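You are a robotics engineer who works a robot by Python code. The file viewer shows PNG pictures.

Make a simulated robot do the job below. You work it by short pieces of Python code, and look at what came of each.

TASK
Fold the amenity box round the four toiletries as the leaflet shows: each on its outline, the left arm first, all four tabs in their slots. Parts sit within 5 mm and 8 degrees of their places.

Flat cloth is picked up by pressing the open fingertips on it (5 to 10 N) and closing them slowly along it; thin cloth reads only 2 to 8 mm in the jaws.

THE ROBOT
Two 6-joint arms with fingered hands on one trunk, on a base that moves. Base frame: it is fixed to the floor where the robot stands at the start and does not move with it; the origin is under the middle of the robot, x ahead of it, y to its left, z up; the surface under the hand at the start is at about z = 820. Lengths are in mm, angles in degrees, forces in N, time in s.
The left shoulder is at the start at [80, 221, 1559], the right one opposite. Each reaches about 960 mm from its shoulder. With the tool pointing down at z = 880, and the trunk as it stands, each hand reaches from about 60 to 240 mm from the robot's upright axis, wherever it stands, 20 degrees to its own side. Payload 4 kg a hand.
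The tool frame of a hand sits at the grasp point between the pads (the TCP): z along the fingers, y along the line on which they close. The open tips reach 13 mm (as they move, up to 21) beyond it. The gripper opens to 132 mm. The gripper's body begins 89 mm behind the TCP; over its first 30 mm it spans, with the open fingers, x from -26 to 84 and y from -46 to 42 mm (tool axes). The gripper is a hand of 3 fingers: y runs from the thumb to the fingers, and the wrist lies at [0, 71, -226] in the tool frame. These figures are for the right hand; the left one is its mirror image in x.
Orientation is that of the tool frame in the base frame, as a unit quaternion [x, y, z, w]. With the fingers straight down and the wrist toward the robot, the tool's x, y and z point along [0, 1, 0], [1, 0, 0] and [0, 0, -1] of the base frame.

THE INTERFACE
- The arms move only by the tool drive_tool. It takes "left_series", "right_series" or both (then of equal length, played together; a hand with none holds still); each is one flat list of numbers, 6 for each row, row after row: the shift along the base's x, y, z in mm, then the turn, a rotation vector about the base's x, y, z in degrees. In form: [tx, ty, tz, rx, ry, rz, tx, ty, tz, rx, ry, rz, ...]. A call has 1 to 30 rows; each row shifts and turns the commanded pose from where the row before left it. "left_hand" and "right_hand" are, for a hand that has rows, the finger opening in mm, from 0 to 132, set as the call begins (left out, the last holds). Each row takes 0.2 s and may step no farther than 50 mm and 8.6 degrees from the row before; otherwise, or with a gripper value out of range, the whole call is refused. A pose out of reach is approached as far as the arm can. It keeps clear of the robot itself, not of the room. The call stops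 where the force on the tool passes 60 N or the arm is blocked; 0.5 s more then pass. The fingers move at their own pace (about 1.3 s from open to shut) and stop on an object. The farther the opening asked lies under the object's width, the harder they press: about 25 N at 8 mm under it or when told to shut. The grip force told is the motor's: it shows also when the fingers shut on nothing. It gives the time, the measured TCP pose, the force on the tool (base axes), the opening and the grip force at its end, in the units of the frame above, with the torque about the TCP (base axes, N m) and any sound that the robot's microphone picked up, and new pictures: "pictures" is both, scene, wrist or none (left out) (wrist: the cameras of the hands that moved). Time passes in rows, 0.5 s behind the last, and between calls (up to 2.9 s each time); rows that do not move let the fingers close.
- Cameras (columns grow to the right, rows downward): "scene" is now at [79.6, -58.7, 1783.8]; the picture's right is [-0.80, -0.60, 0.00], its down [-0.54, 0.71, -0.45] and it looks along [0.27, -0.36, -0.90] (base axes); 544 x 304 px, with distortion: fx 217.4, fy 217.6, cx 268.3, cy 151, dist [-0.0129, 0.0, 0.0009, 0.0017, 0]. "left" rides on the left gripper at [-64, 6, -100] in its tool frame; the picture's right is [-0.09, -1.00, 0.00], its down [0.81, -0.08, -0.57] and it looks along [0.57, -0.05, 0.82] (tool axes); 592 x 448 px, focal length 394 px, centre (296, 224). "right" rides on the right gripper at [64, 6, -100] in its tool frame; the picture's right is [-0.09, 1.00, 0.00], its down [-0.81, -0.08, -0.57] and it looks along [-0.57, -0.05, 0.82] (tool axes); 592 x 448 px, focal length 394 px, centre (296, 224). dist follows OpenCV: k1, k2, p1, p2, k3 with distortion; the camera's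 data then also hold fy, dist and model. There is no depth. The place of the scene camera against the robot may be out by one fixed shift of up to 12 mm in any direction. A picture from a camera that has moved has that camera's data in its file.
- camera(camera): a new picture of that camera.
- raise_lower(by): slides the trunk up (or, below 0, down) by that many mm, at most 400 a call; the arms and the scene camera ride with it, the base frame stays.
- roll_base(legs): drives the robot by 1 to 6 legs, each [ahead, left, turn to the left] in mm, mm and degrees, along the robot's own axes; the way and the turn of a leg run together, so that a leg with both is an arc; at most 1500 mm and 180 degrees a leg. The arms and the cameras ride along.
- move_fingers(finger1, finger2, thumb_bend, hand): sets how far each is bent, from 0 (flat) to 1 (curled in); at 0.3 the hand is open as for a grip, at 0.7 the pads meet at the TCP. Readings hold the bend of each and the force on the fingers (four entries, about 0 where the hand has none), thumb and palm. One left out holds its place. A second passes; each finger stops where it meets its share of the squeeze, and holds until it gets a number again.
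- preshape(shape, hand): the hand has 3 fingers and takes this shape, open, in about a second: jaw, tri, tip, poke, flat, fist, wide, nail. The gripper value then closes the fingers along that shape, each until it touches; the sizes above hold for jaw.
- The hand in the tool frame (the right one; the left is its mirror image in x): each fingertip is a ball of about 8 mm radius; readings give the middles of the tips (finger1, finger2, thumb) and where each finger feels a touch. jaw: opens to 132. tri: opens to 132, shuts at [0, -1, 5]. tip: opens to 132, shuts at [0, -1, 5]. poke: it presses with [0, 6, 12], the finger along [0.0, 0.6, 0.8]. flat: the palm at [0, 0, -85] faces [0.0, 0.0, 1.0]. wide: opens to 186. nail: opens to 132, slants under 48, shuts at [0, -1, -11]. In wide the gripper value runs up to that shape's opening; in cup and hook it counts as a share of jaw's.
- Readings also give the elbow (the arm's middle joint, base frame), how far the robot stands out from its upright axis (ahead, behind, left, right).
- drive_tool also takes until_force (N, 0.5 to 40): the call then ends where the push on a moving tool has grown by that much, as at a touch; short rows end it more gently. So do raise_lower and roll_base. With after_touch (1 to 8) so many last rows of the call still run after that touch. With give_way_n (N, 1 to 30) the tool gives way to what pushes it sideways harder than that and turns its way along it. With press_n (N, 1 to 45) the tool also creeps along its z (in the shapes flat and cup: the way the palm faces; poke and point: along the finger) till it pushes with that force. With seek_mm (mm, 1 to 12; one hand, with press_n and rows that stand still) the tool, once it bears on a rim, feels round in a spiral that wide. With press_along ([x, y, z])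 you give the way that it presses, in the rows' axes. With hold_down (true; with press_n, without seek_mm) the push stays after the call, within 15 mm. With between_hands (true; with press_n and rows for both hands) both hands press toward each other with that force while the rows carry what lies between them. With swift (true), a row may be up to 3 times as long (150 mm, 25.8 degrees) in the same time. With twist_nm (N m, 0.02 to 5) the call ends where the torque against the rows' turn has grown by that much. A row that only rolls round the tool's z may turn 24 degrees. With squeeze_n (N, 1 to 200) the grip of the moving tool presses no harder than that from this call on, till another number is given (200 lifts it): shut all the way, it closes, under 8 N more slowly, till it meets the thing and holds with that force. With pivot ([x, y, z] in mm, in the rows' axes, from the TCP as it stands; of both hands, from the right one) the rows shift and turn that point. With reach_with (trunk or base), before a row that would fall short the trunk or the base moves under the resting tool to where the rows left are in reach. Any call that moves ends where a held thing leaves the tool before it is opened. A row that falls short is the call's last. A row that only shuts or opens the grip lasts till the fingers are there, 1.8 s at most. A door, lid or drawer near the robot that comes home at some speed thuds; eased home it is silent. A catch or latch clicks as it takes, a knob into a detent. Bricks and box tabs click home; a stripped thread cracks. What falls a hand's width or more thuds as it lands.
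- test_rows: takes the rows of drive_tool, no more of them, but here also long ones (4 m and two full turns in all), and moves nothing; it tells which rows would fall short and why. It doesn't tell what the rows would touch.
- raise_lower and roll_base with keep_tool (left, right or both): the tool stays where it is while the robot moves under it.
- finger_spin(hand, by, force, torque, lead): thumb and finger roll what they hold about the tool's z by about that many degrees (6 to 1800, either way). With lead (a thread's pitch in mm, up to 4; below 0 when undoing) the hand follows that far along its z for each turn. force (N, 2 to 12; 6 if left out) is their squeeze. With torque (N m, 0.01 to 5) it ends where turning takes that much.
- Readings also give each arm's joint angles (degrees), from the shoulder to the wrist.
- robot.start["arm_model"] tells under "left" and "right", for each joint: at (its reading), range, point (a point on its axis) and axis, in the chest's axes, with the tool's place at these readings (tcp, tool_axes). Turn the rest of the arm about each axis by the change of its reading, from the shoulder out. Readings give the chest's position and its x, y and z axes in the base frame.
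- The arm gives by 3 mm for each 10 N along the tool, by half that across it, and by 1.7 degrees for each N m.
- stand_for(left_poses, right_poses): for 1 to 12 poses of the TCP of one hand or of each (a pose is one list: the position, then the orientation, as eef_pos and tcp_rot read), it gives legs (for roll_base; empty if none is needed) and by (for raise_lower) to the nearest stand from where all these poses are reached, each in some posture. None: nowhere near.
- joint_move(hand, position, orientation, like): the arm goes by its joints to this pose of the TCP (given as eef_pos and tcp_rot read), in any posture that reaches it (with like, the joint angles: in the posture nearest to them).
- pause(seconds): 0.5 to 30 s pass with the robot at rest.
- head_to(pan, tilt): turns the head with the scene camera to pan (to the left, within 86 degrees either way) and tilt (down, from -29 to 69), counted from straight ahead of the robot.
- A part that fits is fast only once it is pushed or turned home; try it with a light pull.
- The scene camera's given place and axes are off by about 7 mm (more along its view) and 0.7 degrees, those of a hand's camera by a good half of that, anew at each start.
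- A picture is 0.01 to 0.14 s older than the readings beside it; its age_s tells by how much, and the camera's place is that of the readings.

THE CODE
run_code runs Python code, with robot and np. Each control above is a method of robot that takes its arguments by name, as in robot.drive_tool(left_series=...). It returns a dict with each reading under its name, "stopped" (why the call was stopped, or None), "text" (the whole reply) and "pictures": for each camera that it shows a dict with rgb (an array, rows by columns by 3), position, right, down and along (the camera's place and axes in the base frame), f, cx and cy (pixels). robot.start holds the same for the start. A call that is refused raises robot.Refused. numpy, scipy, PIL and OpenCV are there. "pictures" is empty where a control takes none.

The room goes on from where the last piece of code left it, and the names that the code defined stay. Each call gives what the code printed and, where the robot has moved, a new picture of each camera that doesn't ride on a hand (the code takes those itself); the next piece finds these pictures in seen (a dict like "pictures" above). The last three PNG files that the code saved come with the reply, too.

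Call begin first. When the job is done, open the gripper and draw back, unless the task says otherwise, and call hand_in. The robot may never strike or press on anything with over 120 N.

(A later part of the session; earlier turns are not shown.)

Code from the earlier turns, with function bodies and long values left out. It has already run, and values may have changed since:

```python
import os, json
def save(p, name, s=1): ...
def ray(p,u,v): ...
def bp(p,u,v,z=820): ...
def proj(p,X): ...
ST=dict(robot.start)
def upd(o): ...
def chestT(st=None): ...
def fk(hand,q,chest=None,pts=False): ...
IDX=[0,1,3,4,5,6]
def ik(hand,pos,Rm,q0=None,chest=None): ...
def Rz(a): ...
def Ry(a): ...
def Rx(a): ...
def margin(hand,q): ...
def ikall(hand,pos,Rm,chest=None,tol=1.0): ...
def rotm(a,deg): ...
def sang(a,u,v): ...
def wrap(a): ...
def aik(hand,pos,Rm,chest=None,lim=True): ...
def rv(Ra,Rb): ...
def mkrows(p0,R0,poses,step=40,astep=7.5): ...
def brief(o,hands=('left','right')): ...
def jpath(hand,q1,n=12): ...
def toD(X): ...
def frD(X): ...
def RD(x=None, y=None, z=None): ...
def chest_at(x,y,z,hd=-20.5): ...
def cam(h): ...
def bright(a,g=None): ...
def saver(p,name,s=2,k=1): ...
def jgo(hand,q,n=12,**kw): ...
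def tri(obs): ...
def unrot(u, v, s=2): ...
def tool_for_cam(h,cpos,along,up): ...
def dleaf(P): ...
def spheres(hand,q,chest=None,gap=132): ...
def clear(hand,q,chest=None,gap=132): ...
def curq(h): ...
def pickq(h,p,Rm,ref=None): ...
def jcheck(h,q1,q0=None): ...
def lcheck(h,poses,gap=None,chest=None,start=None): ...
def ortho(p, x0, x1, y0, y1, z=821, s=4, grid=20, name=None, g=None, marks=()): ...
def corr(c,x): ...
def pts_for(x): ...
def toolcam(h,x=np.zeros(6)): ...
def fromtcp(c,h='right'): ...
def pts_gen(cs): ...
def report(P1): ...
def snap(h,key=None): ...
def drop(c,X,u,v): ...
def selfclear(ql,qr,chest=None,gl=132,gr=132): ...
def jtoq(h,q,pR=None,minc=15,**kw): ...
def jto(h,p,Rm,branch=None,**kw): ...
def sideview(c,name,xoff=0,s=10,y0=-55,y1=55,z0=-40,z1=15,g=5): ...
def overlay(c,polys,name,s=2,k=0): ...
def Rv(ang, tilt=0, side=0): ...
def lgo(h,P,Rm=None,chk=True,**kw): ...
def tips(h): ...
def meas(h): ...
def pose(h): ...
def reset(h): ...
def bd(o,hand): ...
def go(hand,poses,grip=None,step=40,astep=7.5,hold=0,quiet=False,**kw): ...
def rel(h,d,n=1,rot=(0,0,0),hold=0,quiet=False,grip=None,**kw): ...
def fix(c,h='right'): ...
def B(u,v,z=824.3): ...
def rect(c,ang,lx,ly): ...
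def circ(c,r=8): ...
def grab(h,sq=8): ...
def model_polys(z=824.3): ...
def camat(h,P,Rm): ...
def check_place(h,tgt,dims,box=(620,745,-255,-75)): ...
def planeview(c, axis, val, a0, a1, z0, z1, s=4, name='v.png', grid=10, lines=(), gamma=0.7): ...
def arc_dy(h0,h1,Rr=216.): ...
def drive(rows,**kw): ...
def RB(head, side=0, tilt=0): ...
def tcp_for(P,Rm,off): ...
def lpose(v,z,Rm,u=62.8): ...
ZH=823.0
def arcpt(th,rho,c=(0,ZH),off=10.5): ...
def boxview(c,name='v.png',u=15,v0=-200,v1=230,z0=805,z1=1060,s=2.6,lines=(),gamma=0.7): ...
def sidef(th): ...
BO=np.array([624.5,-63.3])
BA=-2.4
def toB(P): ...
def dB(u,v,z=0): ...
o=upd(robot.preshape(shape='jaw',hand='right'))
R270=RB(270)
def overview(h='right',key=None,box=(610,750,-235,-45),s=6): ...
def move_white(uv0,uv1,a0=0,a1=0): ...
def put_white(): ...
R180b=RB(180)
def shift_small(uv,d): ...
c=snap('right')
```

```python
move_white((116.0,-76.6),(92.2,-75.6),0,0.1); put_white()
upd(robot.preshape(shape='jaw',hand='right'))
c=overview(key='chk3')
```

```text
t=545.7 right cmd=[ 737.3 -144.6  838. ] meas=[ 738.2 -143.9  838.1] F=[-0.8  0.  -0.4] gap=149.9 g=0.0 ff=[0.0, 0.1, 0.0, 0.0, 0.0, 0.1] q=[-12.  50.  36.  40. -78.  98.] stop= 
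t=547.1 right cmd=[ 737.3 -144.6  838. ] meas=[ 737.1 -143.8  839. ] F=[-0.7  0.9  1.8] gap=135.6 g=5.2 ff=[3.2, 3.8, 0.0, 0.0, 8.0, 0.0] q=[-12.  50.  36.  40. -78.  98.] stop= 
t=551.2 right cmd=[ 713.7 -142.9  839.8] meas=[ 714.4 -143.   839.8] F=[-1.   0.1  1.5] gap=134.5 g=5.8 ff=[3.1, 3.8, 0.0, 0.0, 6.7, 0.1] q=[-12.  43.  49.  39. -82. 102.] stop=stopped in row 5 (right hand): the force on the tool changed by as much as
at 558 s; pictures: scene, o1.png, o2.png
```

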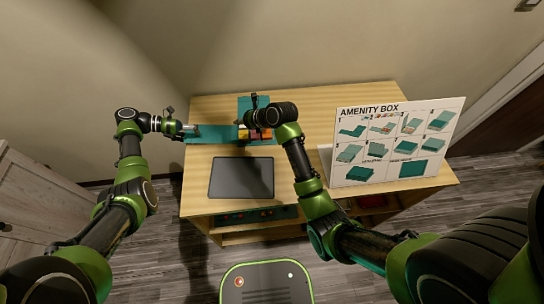

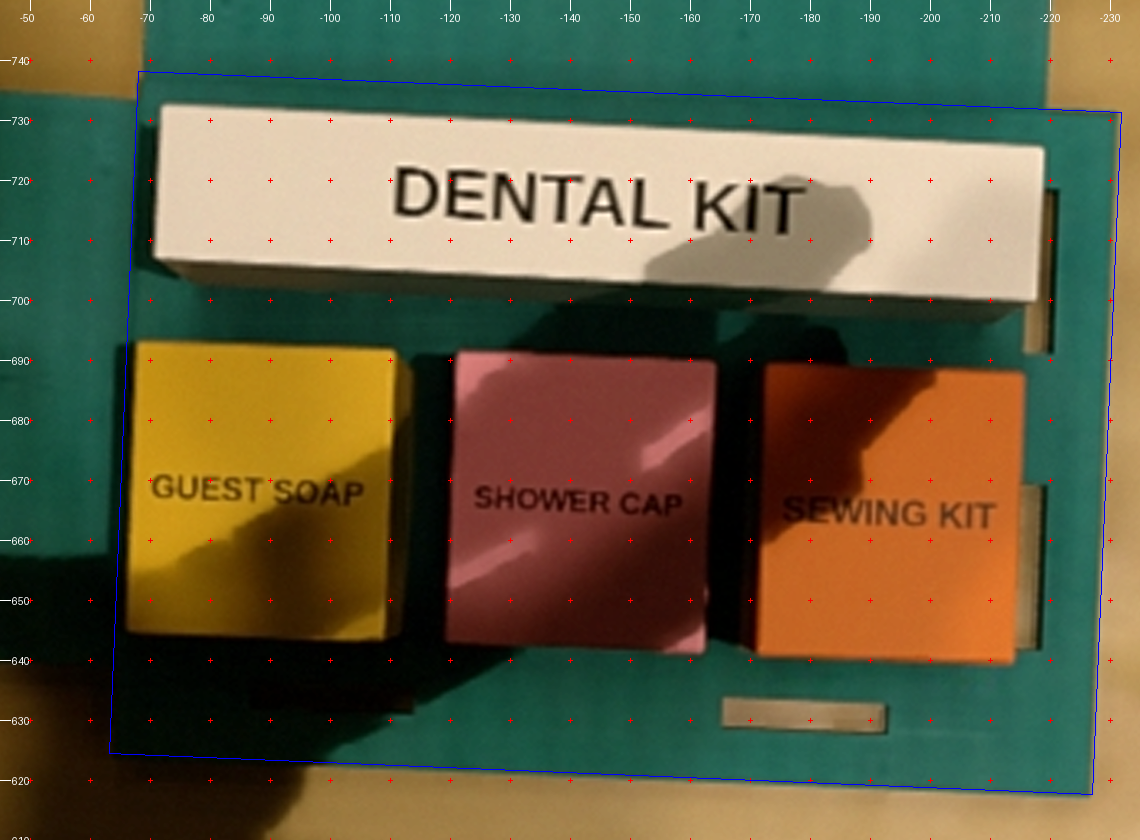

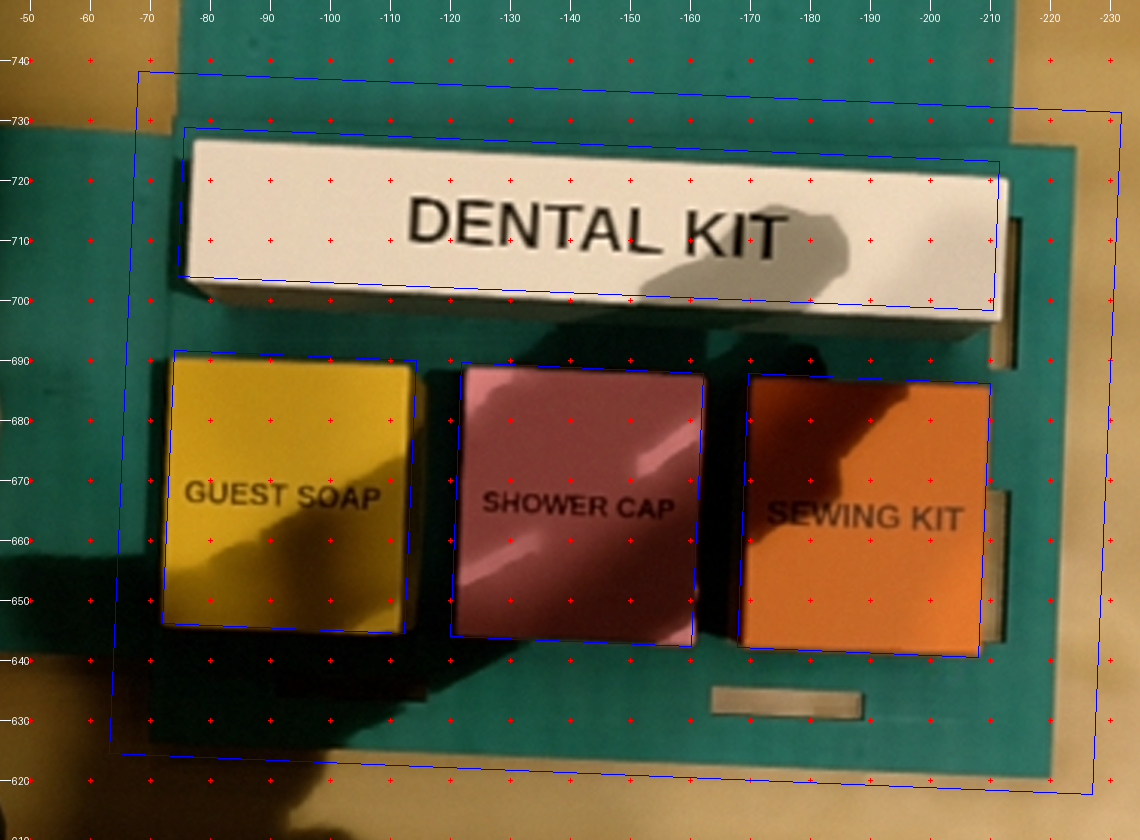

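```python
lgo('right',B(93,-77,930),R270,quiet=True)
move_white((91.0,-77.2),(92.3,-75.9),-0.2,0.0); put_white()
upd(robot.preshape(shape='jaw',hand='right'))
c=overview(key='chk4'); os.remove('o1.png')
o=upd(robot.move_fingers(finger1=0.0,finger2=0.32,thumb_bend=0.0,hand='right')); o=upd(robot.pause(seconds=1)); print(o['right_fingertips'],o['right_bend'])
saver(snap('right'),'r.png',1.2,0)
RHo=RB(270,0,45); F2=np.array(ST['right_fingertips'][1])
p=tcp_for(B(7,-75,832),RHo,F2); s=aik('right',p,RHo); print(toD(p),s,clear('right',s[-1]),[toB(toD(p+RHo@np.array(t))) for t in ST['right_fingertips']])
qH=[q for q in s if q[5]<0][0]
for th in (45,90,110,135,150,165,180):
    pt=arcpt(th,197) if th<=90 else arcpt(th,166,c=(0,ZH+31))
    for tl in (15,):
        pl,Rl=lpose(*pt,RB(90,sidef(th),tl)); q=[q for q in aik('left',pl,Rl) if q[5]<0]; print(th,np.round(q[0][IDX]) if q else None,round(selfclear(q[0],qH,gl=44,gr=180)) if q else None)
```

```text
t=564.8 right cmd=[ 712.4 -144.4  837.9] meas=[ 713.4 -145.7  837. ] F=[ 0.5 -0.2 -0.6] gap=150.9 g=0.1 ff=[0.0, 0.1, 0.0, 0.0, 0.0, 0.0] q=[-12.  43.  50.  39. -82. 103.] stop= 
t=566.3 right cmd=[ 712.4 -144.4  837.9] meas=[ 713.3 -145.5  837.5] F=[-0.1  0.5  1.5] gap=136.3 g=7.0 ff=[3.7, 3.1, 0.0, 0.0, 7.4, 0.0] q=[-12.  43.  50.  39. -82. 103.] stop= 
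t=569.3 right cmd=[ 714.1 -143.3  837.5] meas=[ 714.  -144.   837.5] F=[0.1 0.  0.5] gap=136.5 g=6.3 ff=[4.0, 3.1, 0.1, 0.0, 7.0, 0.0] q=[-12.  43.  49.  39. -82. 103.] stop=stopped in row 6 (right hand): the force on the tool changed by as much as  
[[12.1, 98.8, -10.1], [-12.6, 70.3, 4.8], [-0.3, -102.3, -13.8]] [0.05, 0.32, 0.08]
[636.8 -68.5 844.3] [array([ -29.2,    8.8,    0. ,   92.4, -159.1,   47.3,  -81.8]), array([-29.2,   8.8,   0. ,  92.4,  20.9, -47.3,  98.2])] [168.9 318.8  30.2] [array([  13.9, -103.5,  860. ]), array([  7., -75., 832.]), array([  2.5,  97.6, 853.8])]
45 [  11.   31.   80.   68. -105.   90.] 95
90 [ -7.  33.  92.  52. -99. 108.] 50
110 [-15.  35.  89.  42. -96. 111.] 47
135 [-23.  36.  81.  32. -89. 113.] 23
150 [-27.  37.  74.  27. -83. 114.] -1
165 [-30.  38.  66.  22. -77. 114.] -21
180 [-32.  40.  55.  18. -70. 114.] -38
at 578 s; pictures: scene, o2.png, r.png
```

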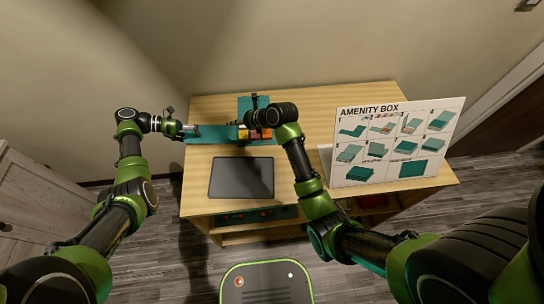

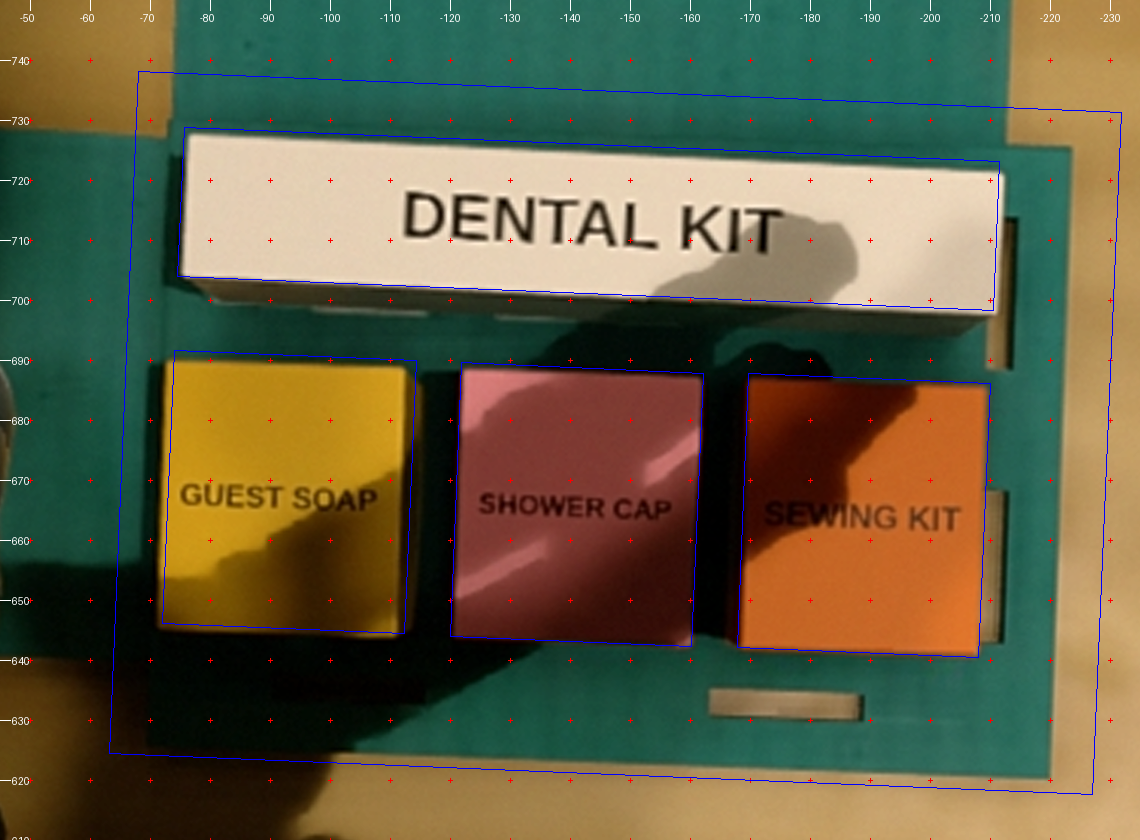

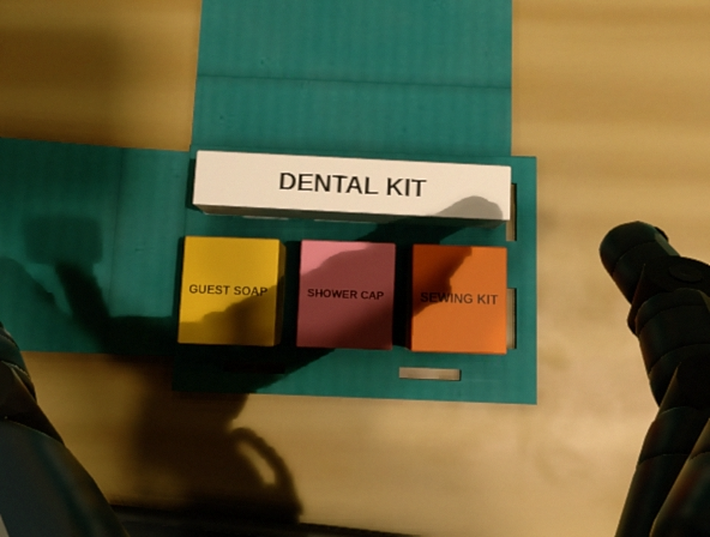

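```python
p=tcp_for(B(7,-75,870),RHo,F2); print(lcheck('right',[(p,RHo)],gap=180))
go('right',[(tcp_for(B(7,-75,900),RHo,F2),RHo)],quiet=True)
go('right',[(tcp_for(B(7,-75,842),RHo,F2),RHo)],step=10,hold=1,quiet=True)
rel('right',(0,0,-14),18,until_force=2); print([toB(t) for t in tips('right')])
rel('right',(0,0,0),1,hold=6,press_n=10,press_along=[0,0,-1],hold_down=True); print([toB(t) for t in tips('right')])
c=snap('right'); saver(c,'r.png',1.5,0); boxview(c,v0=-110,v1=110,z0=805,z1=930,s=5)
print(toB(tips('left')[0]))
```

```text
{'clear': array([112. , 279.3,  68.2]), 'margin': np.float64(45.0), 'dq': np.float64(3.1), 'qend': array([-29.,  10.,  98.,  19., -53., 101.])}
t=585.3 right cmd=[636.8 -68.4 842.4] meas=[636.8 -69.1 842.4] F=[-0.1 -0.4  1.5] gap=190.7 g=0.9 ff=[0.0, 0.8, 0.0, 0.0, 0.0, 0.1] q=[-30.   8.  93.  20. -47.  99.] stop=stopped in row 18 (right hand): the force on the tool changed by as much as 
[array([  12.5, -107.2,  860.3]), array([  7.9, -74.6, 829.9]), array([  2.2,  98.2, 852.2])]
t=586.8 right cmd=[636.7 -67.3 842.1] meas=[636.7 -67.3 842.1] F=[-0.5  3.1  9.8] gap=190.7 g=5.0 ff=[0.0, 9.8, 0.1, 0.0, 0.0, 0.0] q=[-30.   9.  92.  19. -47.  99.] stop= 
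[array([  11.8, -105.8,  861.8]), array([  7.2, -74.7, 831.2]), array([  2.6,  99.5, 850.1])]
[ 63.8 206.6 839. ]
at 587 s; pictures: scene, r.png, v.png
```

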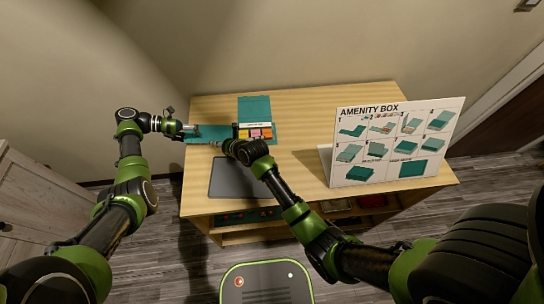

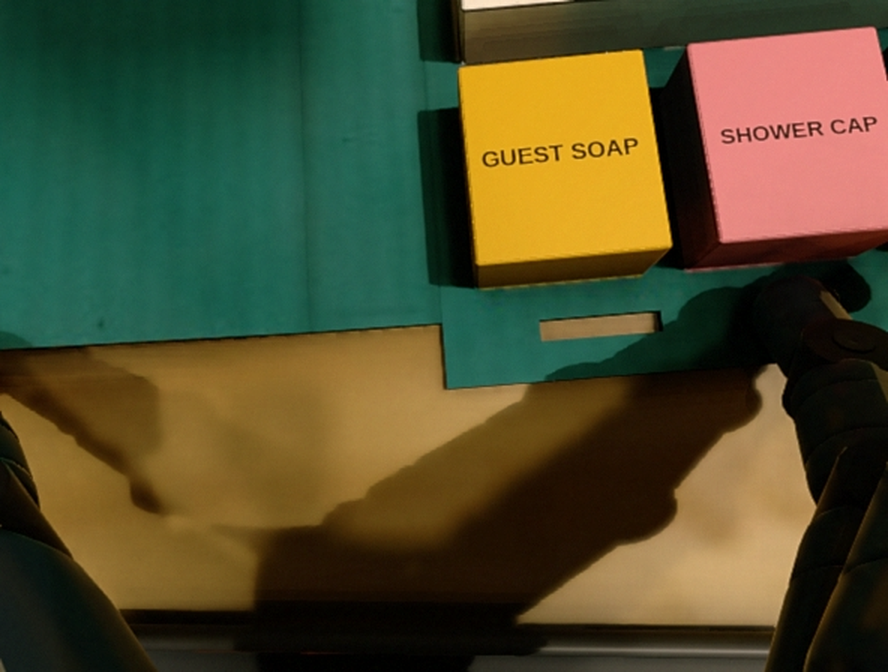

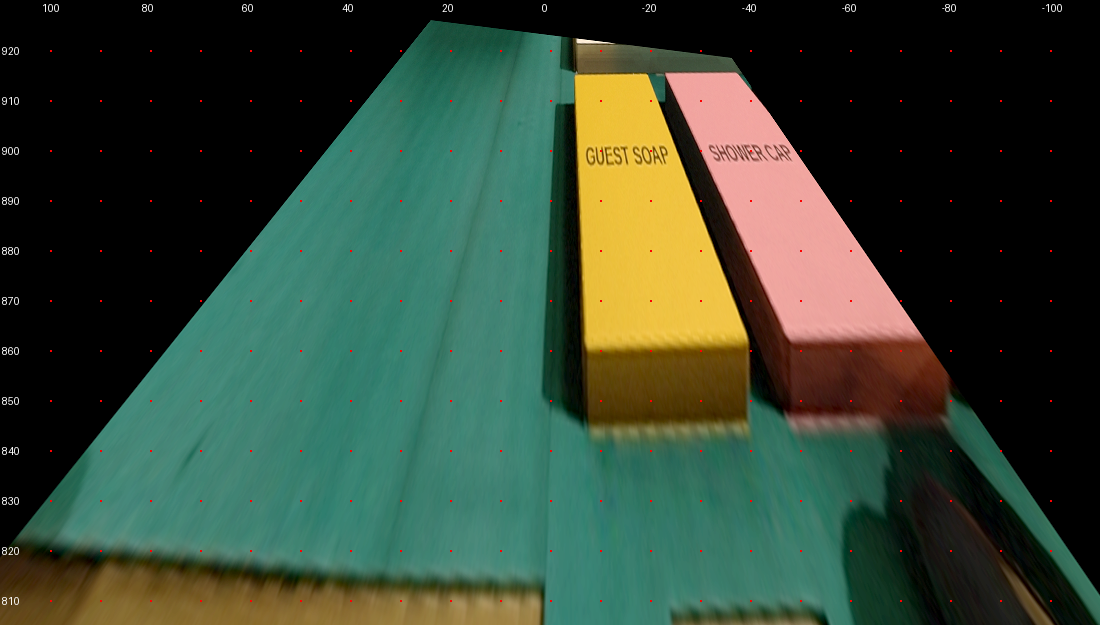

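```python
def lift_to(th0,th1,rhof,cf=lambda th:(0,ZH),tl=15,dth=2.5):
    n=max(1,int(abs(th1-th0)/dth)); P=[lpose(*arcpt(th,rhof(th),cf(th)),RB(90,sidef(th),tl)) for th in np.linspace(th0,th1,n+1)[1:]]
    r=lcheck('left',P); assert isinstance(r,dict) and r['margin']>0,r
    return go('left',P,hold=3)
rho1=lambda th:np.interp(th,[7.5,25],[206,195])
lift_to(7.5,45,rho1); c=snap('right'); boxview(c,'v1.png',u=11.5,v0=-80,v1=100,z0=810,z1=920,s=5); print(toD(ST['right_force']))
lift_to(45,70,rho1); c=snap('right'); boxview(c,'v2.png',u=11.5,v0=-80,v1=100,z0=810,z1=920,s=5); saver(snap('left'),'l.png',1.5,0); print(toD(ST['right_force']))
```

```text
t=591.6 left cmd=[679.6  47.7 952.3] meas=[677.8  46.1 951.4] F=[ 0.4  0.5 -0.8] gap=44.5 g=0.1 ff=[0.4, 0.0, 0.0, 0.0, 0.1, 0.0] q=[  11.   30.   81.   69. -105.   90.] stop= 
[-0.3  3.8  9.3]
t=594.3 left cmd=[677.8 -21.1 997.8] meas=[676.7 -22.6 996.6] F=[0.7 0.3 0.6] gap=44.5 g=0.1 ff=[0.4, 0.1, 0.1, 0.0, 0.0, 0.0] q=[   2.   31.   90.   61. -102.  102.] stop= 
[-0.2  2.8  9.4]
at 594 s; pictures: scene, v1.png, v2.png, l.png
```

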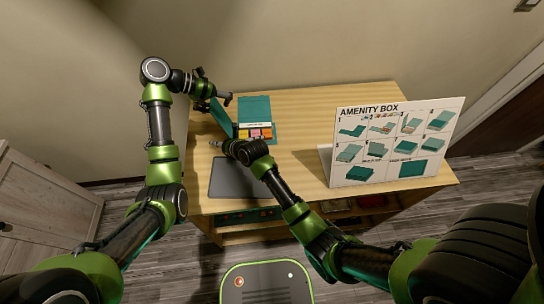

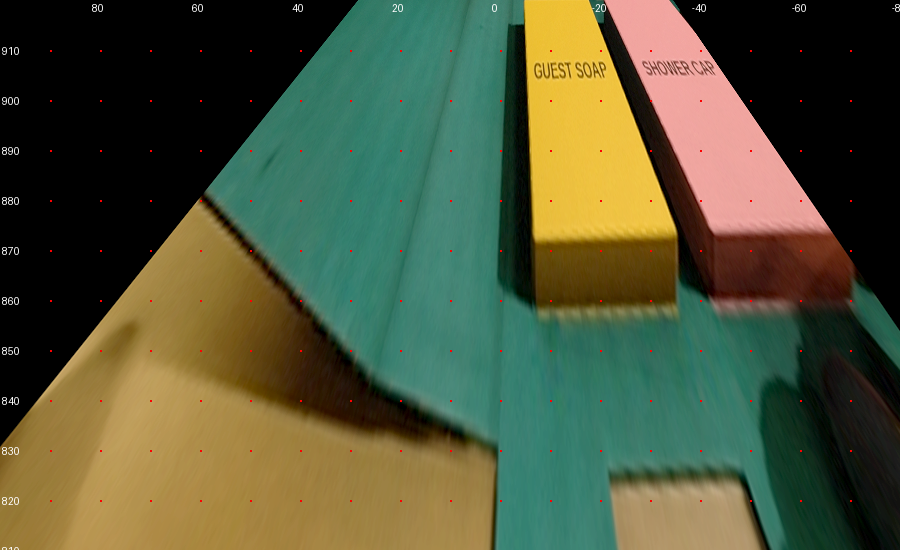

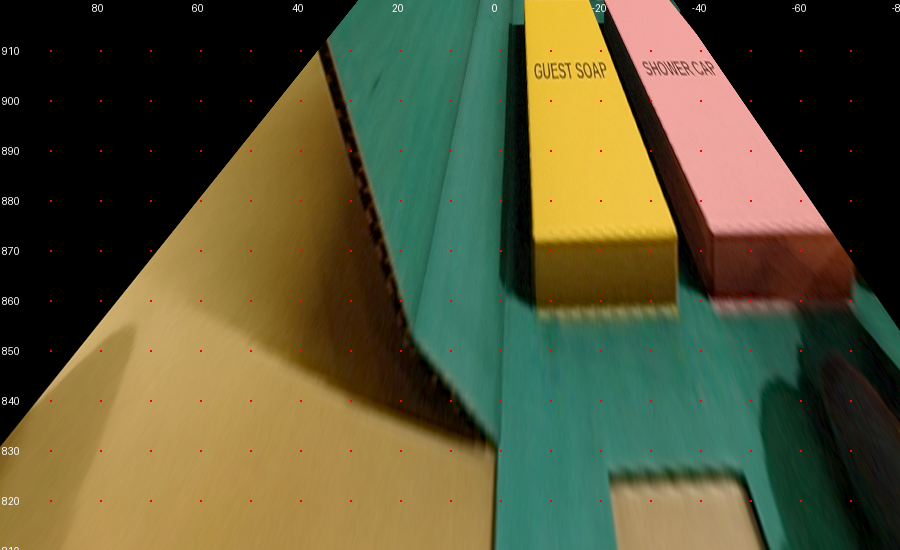

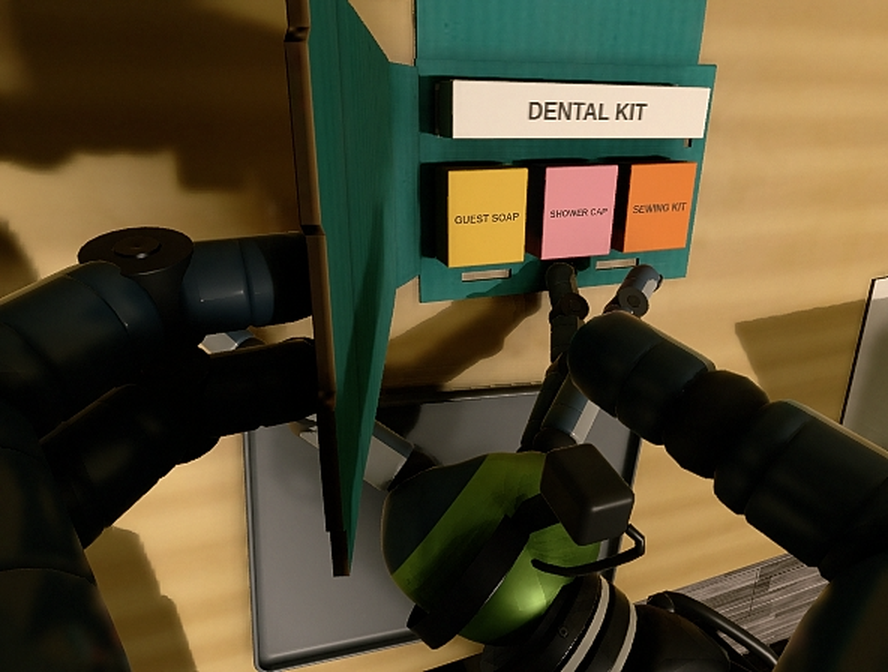

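```python
def chainpt(al,psi,d=164,off=10.5):
    c=(31*np.cos(np.radians(al)),ZH+31*np.sin(np.radians(al))); return arcpt(psi,d,c,off)
def chain_to(s0,s1,tl=15,n=None,hold=3,**kw):
    s0=np.array(s0,float); s1=np.array(s1,float); n=n or max(1,int(abs(s1[1]-s0[1])/2.5))
    P=[lpose(*chainpt(*s),RB(90,sidef(s[1]),tl)) for s in [s0+(s1-s0)*t for t in np.linspace(0,1,n+1)[1:]]]
    r=lcheck('left',P); assert isinstance(r,dict) and r['margin']>0,r
    return go('left',P,hold=hold,**kw)
def wallview(name): 
    c=snap('right'); boxview(c,name,u=12.8,v0=-80,v1=60,z0=810,z1=910,s=6); return c
print(chainpt(50,74),toB(tips('left')[0]))
chain_to((50,74,166),(68,94,164)); wallview('v1.png')
chain_to((68,94,164),(82,110,164)); wallview('v2.png'); saver(snap('left'),'l.png',1.5,0); print(toD(ST['right_force']))
```

```text
(np.float64(75.22419006162295), np.float64(1001.5001036344942)) [  61.9   76.5 1002.8]
t=596.6 left cmd=[ 676.   -86.2 1007.9] meas=[ 675.6  -85.5 1007.1] F=[ 0.5  0.2 -0.8] gap=44.5 g=0.0 ff=[0.2, 0.1, 0.0, 0.0, 0.0, 0.0] q=[  -7.   32.   92.   51. -100.  108.] stop= 
t=598.7 left cmd=[ 674.1 -138.8 1000.8] meas=[ 671.7 -141.1  998.8] F=[ 0.2  0.1 -0.3] gap=43.7 g=0.1 ff=[0.0, 0.3, 0.0, 0.0, 0.0, 0.0] q=[-15.  34.  91.  43. -96. 111.] stop= 
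[-1.6  3.1 10.5]
at 599 s; pictures: scene, v1.png, v2.png, l.png
```

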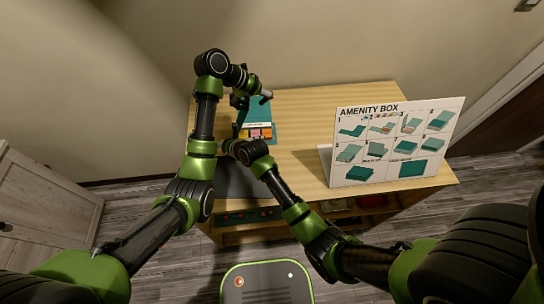

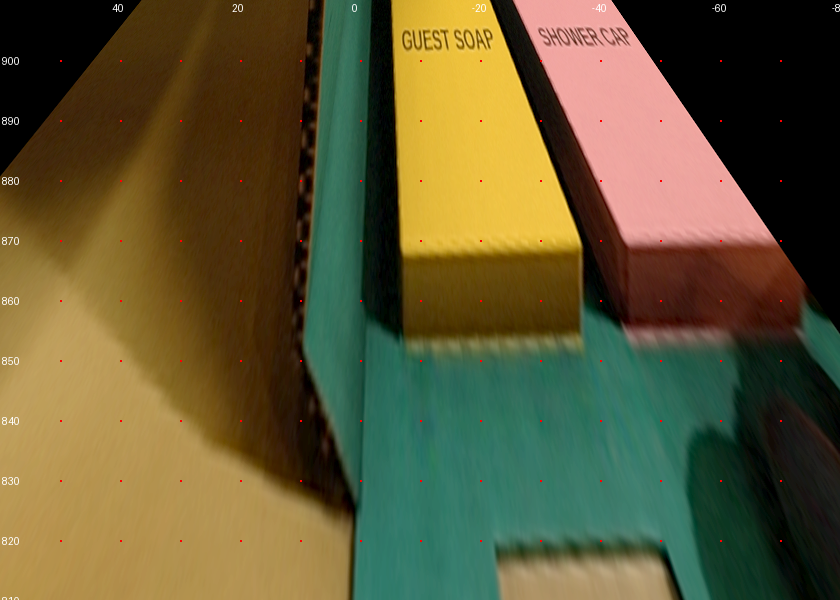

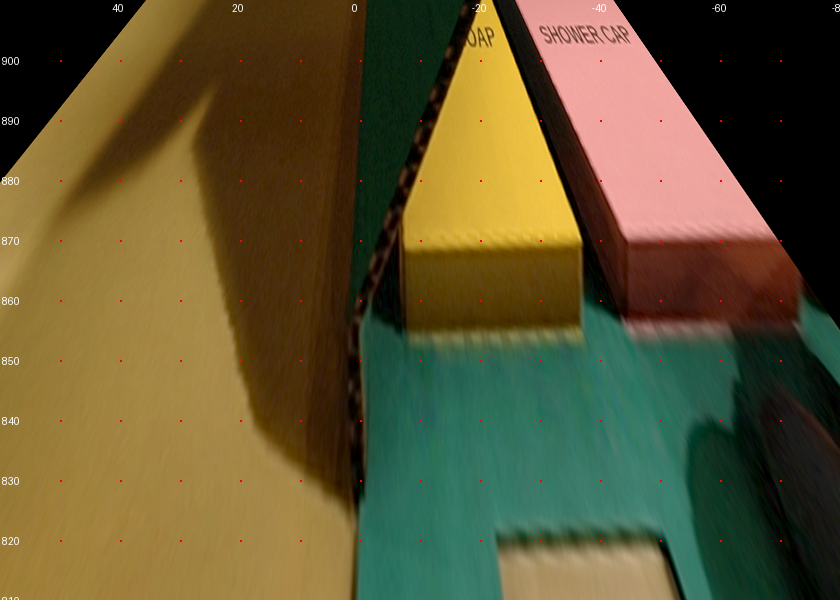

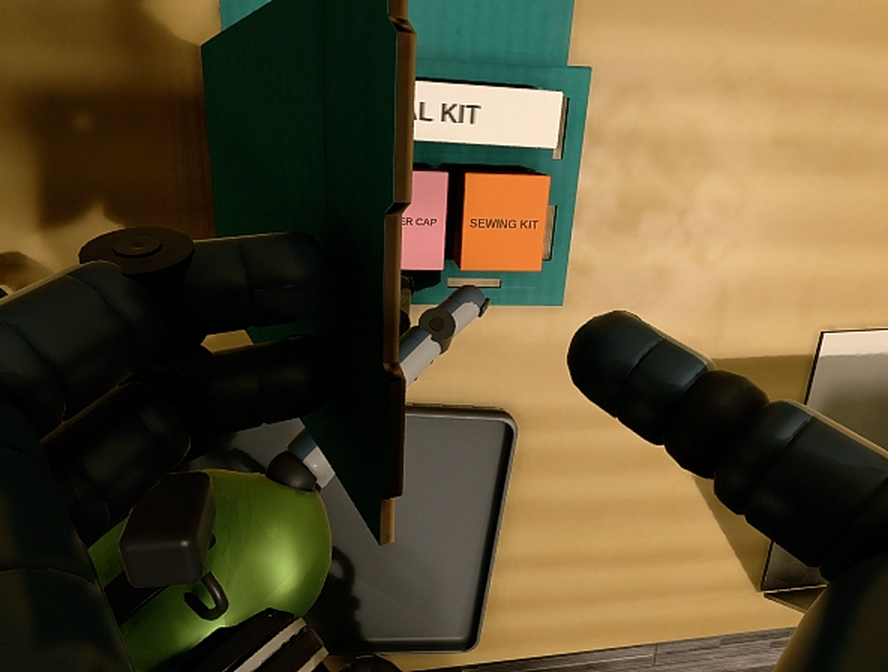

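```python
chain_to((82,110,164),(90,117,164)); wallview('v1.png')
```

```text
t=600.5 left cmd=[ 673.8 -161.3  993.1] meas=[ 673.6 -161.2  990. ] F=[-0.5  0.5  0.6] gap=44.0 g=0.1 ff=[0.0, 0.4, 0.0, 0.0, 0.1, 0.0] q=[-17.  34.  88.  40. -94. 112.] stop=
at 601 s; pictures: scene, v1.png
```

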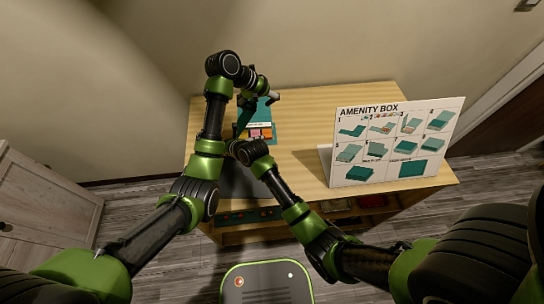

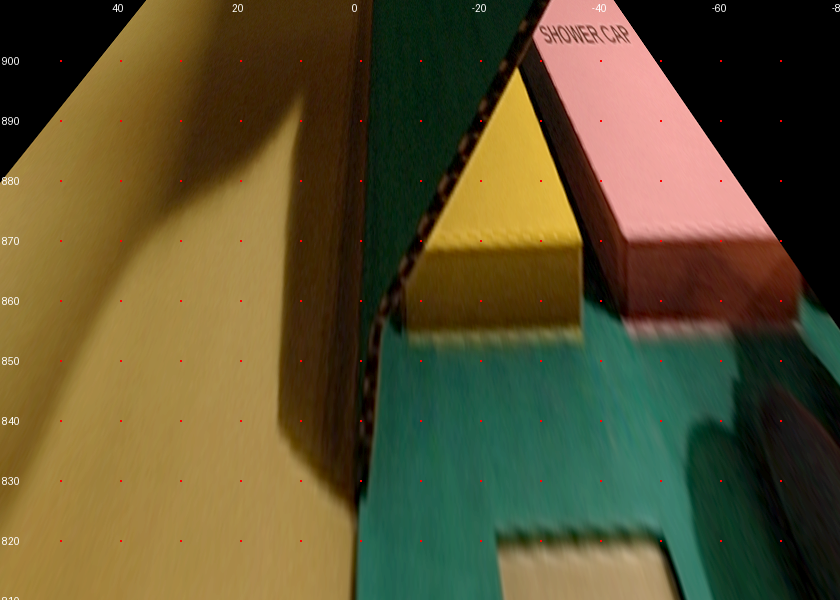

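```python
chain_to((90,117,164),(95,123,164)); c=wallview('v1.png'); saver(c,'r.png',1.5,0)
```

```text
t=601.6 left cmd=[ 673.3 -179.1  985.2] meas=[ 673.4 -178.6  986.1] F=[-1.5  1.1 -0.4] gap=44.0 g=0.1 ff=[0.1, 0.4, 0.1, 0.0, 0.0, 0.0] q=[-20.  35.  86.  37. -92. 113.] stop=
at 602 s; pictures: scene, v1.png, r.png
```

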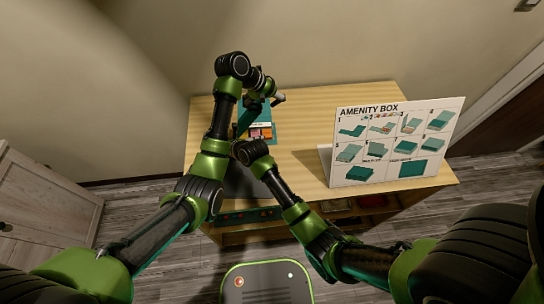

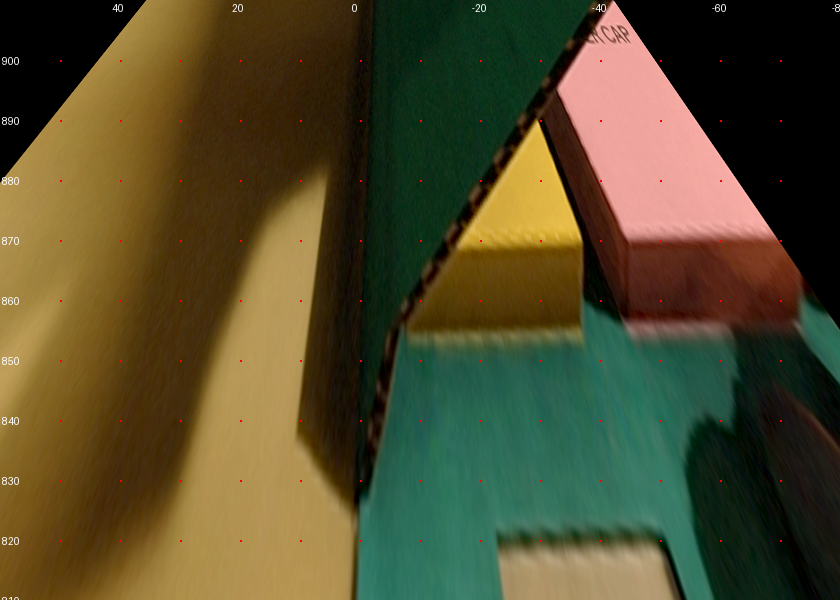

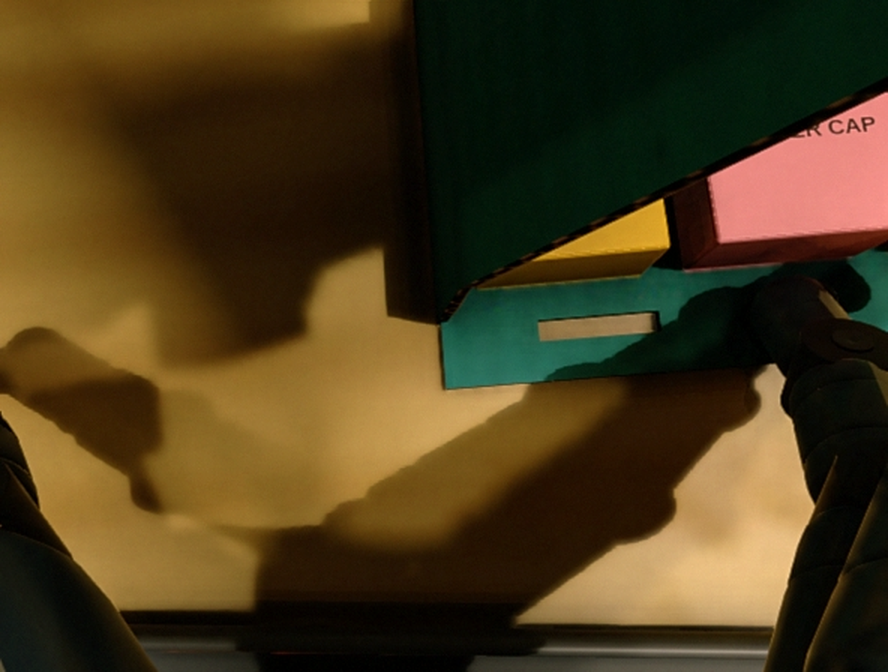

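```python
chain_to((95,123,164),(88,105,164)); c=wallview('v1.png')
PT=np.array([0,0,-11.5])
def ppose(al,psi,d,side,tl,u=62.8):
    v,z=chainpt(al,psi,d,0); Rm=RB(90,side,tl); return tcp_for(B(u,v,z),Rm,PT),Rm
c0,A0=chestT()
for dz in (0,60):
  ch=(c0+[0,0,dz],A0)
  for ht in (45,65):
    Rh=RB(270,0,ht); qh=[q for q in aik('right',tcp_for(B(7,-75,832),Rh,F2),Rh,ch) if q[5]<0][0]
    for tl in (0,15):
        out=[]
        for al,psi,sd in [(95,112,20),(75,130,35),(58,150,48)]:
            s=[q for q in aik('left',*ppose(al,psi,140,sd,tl),ch) if q[5]<0]
            out.append((np.round(s[0][IDX]).tolist(),round(selfclear(s[0],qh,ch,gl=10,gr=180)),round(clear('left',s[0],ch)[0])) if s else None)
        print(dz,ht,round(clear('right',qh,ch)[2]),tl,out)
```

```text
t=603.7 left cmd=[ 674.8 -127.7 1005.7] meas=[ 675.1 -126.5 1006.8] F=[ 0.2 -1.   0.5] gap=44.0 g=0.1 ff=[0.0, 0.0, 0.0, 0.1, 0.1, 0.0] q=[-13.  34.  91.  45. -97. 111.] stop= 
0 45 30 0 [([-21.0, 48.0, 64.0, 20.0, -105.0, 114.0], 49, 181), ([-28.0, 53.0, 48.0, 5.0, -99.0, 116.0], 45, 143), None]
0 45 30 15 [([-23.0, 38.0, 81.0, 14.0, -98.0, 112.0], 34, 180), ([-30.0, 42.0, 67.0, -2.0, -94.0, 116.0], 11, 129), ([-35.0, 50.0, 43.0, -15.0, -85.0, 124.0], 11, 49)]
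0 65 19 0 [([-21.0, 48.0, 64.0, 20.0, -105.0, 114.0], 89, 181), ([-28.0, 53.0, 48.0, 5.0, -99.0, 116.0], 96, 143), None]
0 65 19 15 [([-23.0, 38.0, 81.0, 14.0, -98.0, 112.0], 73, 180), ([-30.0, 42.0, 67.0, -2.0, -94.0, 116.0], 64, 129), ([-35.0, 50.0, 43.0, -15.0, -85.0, 124.0], 72, 49)]
60 45 30 0 [([-21.0, 45.0, 59.0, 19.0, -97.0, 112.0], 49, 181), ([-28.0, 53.0, 38.0, 4.0, -89.0, 115.0], 60, 143), None]
60 45 30 15 [([-23.0, 35.0, 76.0, 14.0, -90.0, 110.0], 40, 180), ([-30.0, 41.0, 61.0, -2.0, -86.0, 117.0], 40, 129), ([-35.0, 54.0, 24.0, -16.0, -71.0, 128.0], 56, 49)]
60 65 19 0 [([-21.0, 45.0, 59.0, 19.0, -97.0, 112.0], 99, 181), ([-28.0, 53.0, 38.0, 4.0, -89.0, 115.0], 102, 143), None]
60 65 19 15 [([-23.0, 35.0, 76.0, 14.0, -90.0, 110.0], 89, 180), ([-30.0, 41.0, 61.0, -2.0, -86.0, 117.0], 93, 129), ([-35.0, 54.0, 24.0, -16.0, -71.0, 128.0], 77, 49)]
at 604 s; pictures: scene, v1.png
```

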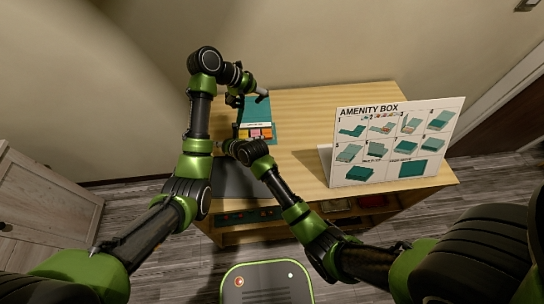

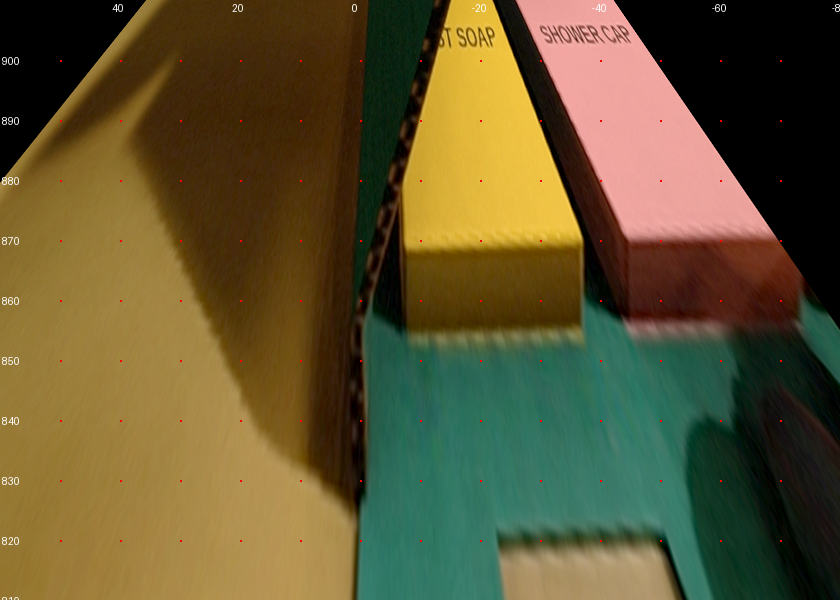

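```python
chain_to((88,105,164),(72,72,164)); c=wallview('v1.png')
reset('right'); rel('right',(0,0,15),5,quiet=True)
RHo=RB(270,0,64)
P=[(tcp_for(B(0,-75,850),RB(270,0,t),F2),RB(270,0,t)) for t in (50,55,60,64)]; print(lcheck('right',P,gap=180))
go('right',P,quiet=True)
go('right',[(tcp_for(B(8.5,-70,840),RHo,F2),RHo)],step=5,hold=1,quiet=True)
rel('right',(0,0,-14),18,until_force=2); print([toB(t) for t in tips('right')])
rel('right',(0,0,0),1,hold=6,press_n=12,press_along=[0,0,-1],hold_down=True); print([toB(t) for t in tips('right')])
c=snap('right'); saver(c,'r.png',1.5,0); boxview(c,'v2.png',u=14,v0=-80,v1=60,z0=810,z1=910,s=6)
```

```text
t=607.0 left cmd=[ 677.7  -27.  1000.4] meas=[ 677.7  -26.  1000.6] F=[-0.2  0.  -0.2] gap=44.0 g=0.1 ff=[0.0, 0.0, 0.0, 0.0, 0.0, 0.0] q=[   1.   32.   91.   60. -102.  103.] stop= 
{'clear': array([174.8, 323.3,  37.2]), 'margin': np.float64(50.7), 'dq': np.float64(3.2), 'qend': array([-33.,   2.,  94.,  15., -26.,  91.])}
t=614.1 right cmd=[634.  -63.6 843.3] meas=[633.6 -63.1 843.3] F=[-0.4  0.2  0.5] gap=191.5 g=0.2 ff=[0.0, 1.0, 0.0, 0.0, 0.1, 0.1] q=[-34.   3.  90.  18. -23.  88.] stop=stopped in row 14 (right hand): the force on the tool changed by as much as 
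[array([   3.9, -102.6,  860. ]), array([  9.5, -71.3, 830.2]), array([ -4.5, 104.1, 850.4])]
t=615.6 right cmd=[634.  -63.3 841. ] meas=[634.  -63.3 841. ] F=[-1.5  2.9 10.8] gap=191.5 g=5.2 ff=[0.0, 11.5, 0.1, 0.0, 0.0, 0.0] q=[-34.   3.  89.  16. -23.  89.] stop= 
[array([   3.9, -101.9,  859.5]), array([  9.7, -71.2, 829.1]), array([ -4.6, 104.6, 846.2])]
at 616 s; pictures: scene, v1.png, r.png, v2.png
```

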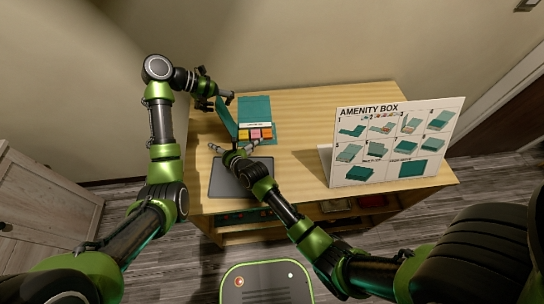

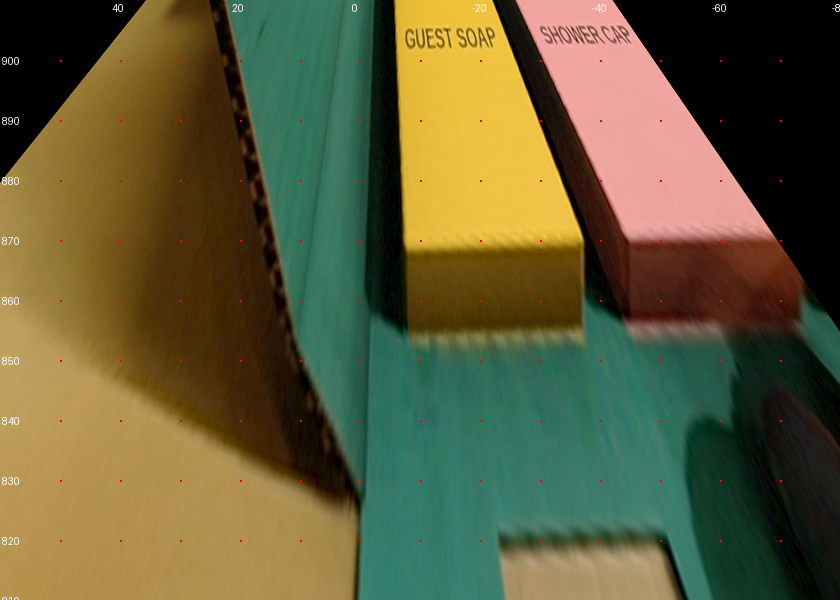

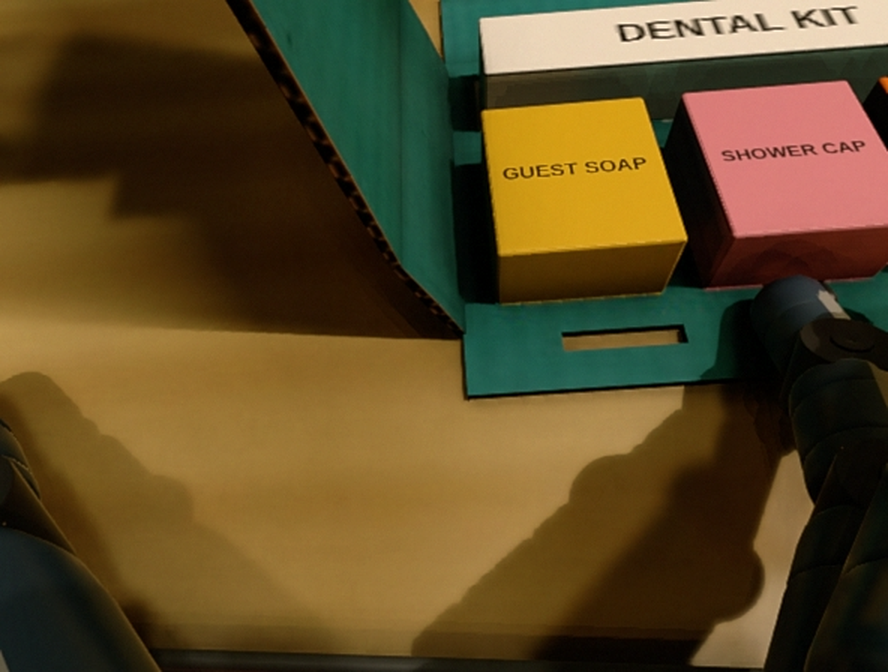

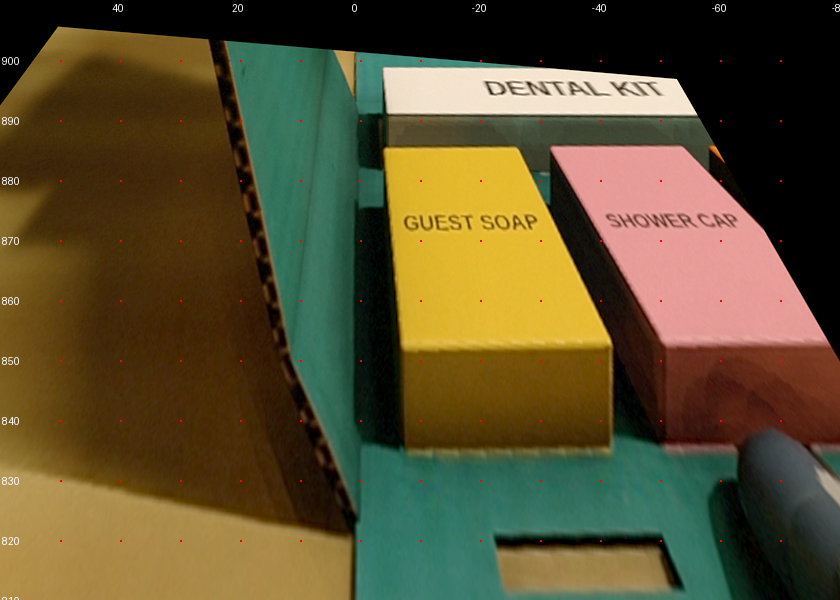

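```python
TL=8
P=[ppose(67,77,160,-15,12),ppose(67,77,140,-13,TL)]; print(lcheck('left',P))
go('left',P,step=6,astep=2,hold=2)
a=snap('left')
rel('left',(0,0,0),1,hold=4,grip=0,squeeze_n=10); print(ST['left_fingertips'])
c=snap('left'); save(np.hstack([bright(a['rgb']),bright(c['rgb'])]),'l.png',1.2)
def wallview(name,**k): 
    c=snap('right'); boxview(c,name,u=14,v0=-80,v1=60,z0=810,z1=905,s=6,**k); return c
c=wallview('v1.png')
```

```text
{'clear': array([329.2, 174.2, 162. ]), 'margin': np.float64(12.4), 'dq': np.float64(4.0), 'qend': array([  -0.,   37.,   80.,   55., -103.,  103.])}
t=617.5 left cmd=[690.6 -25.2 976.6] meas=[690.9 -26.4 975.2] F=[0.1 0.1 0.4] gap=44.0 g=0.0 ff=[0.1, 0.0, 0.1, 0.1, 0.1, 0.0] q=[  -0.   36.   81.   55. -103.  104.] stop= 
t=620.1 left cmd=[690.6 -25.2 976.6] meas=[691.9 -24.9 976. ] F=[-0.4  0.5  0.2] gap=0.0 g=9.9 ff=[4.7, 2.9, 0.0, 0.0, 7.8, 0.1] q=[  -0.   36.   81.   55. -103.  104.] stop= 
[[-11.5, 8.0, -11.6], [12.5, 6.2, -11.3], [0.4, -8.2, -12.8]]
at 620 s; pictures: scene, l.png, v1.png
```

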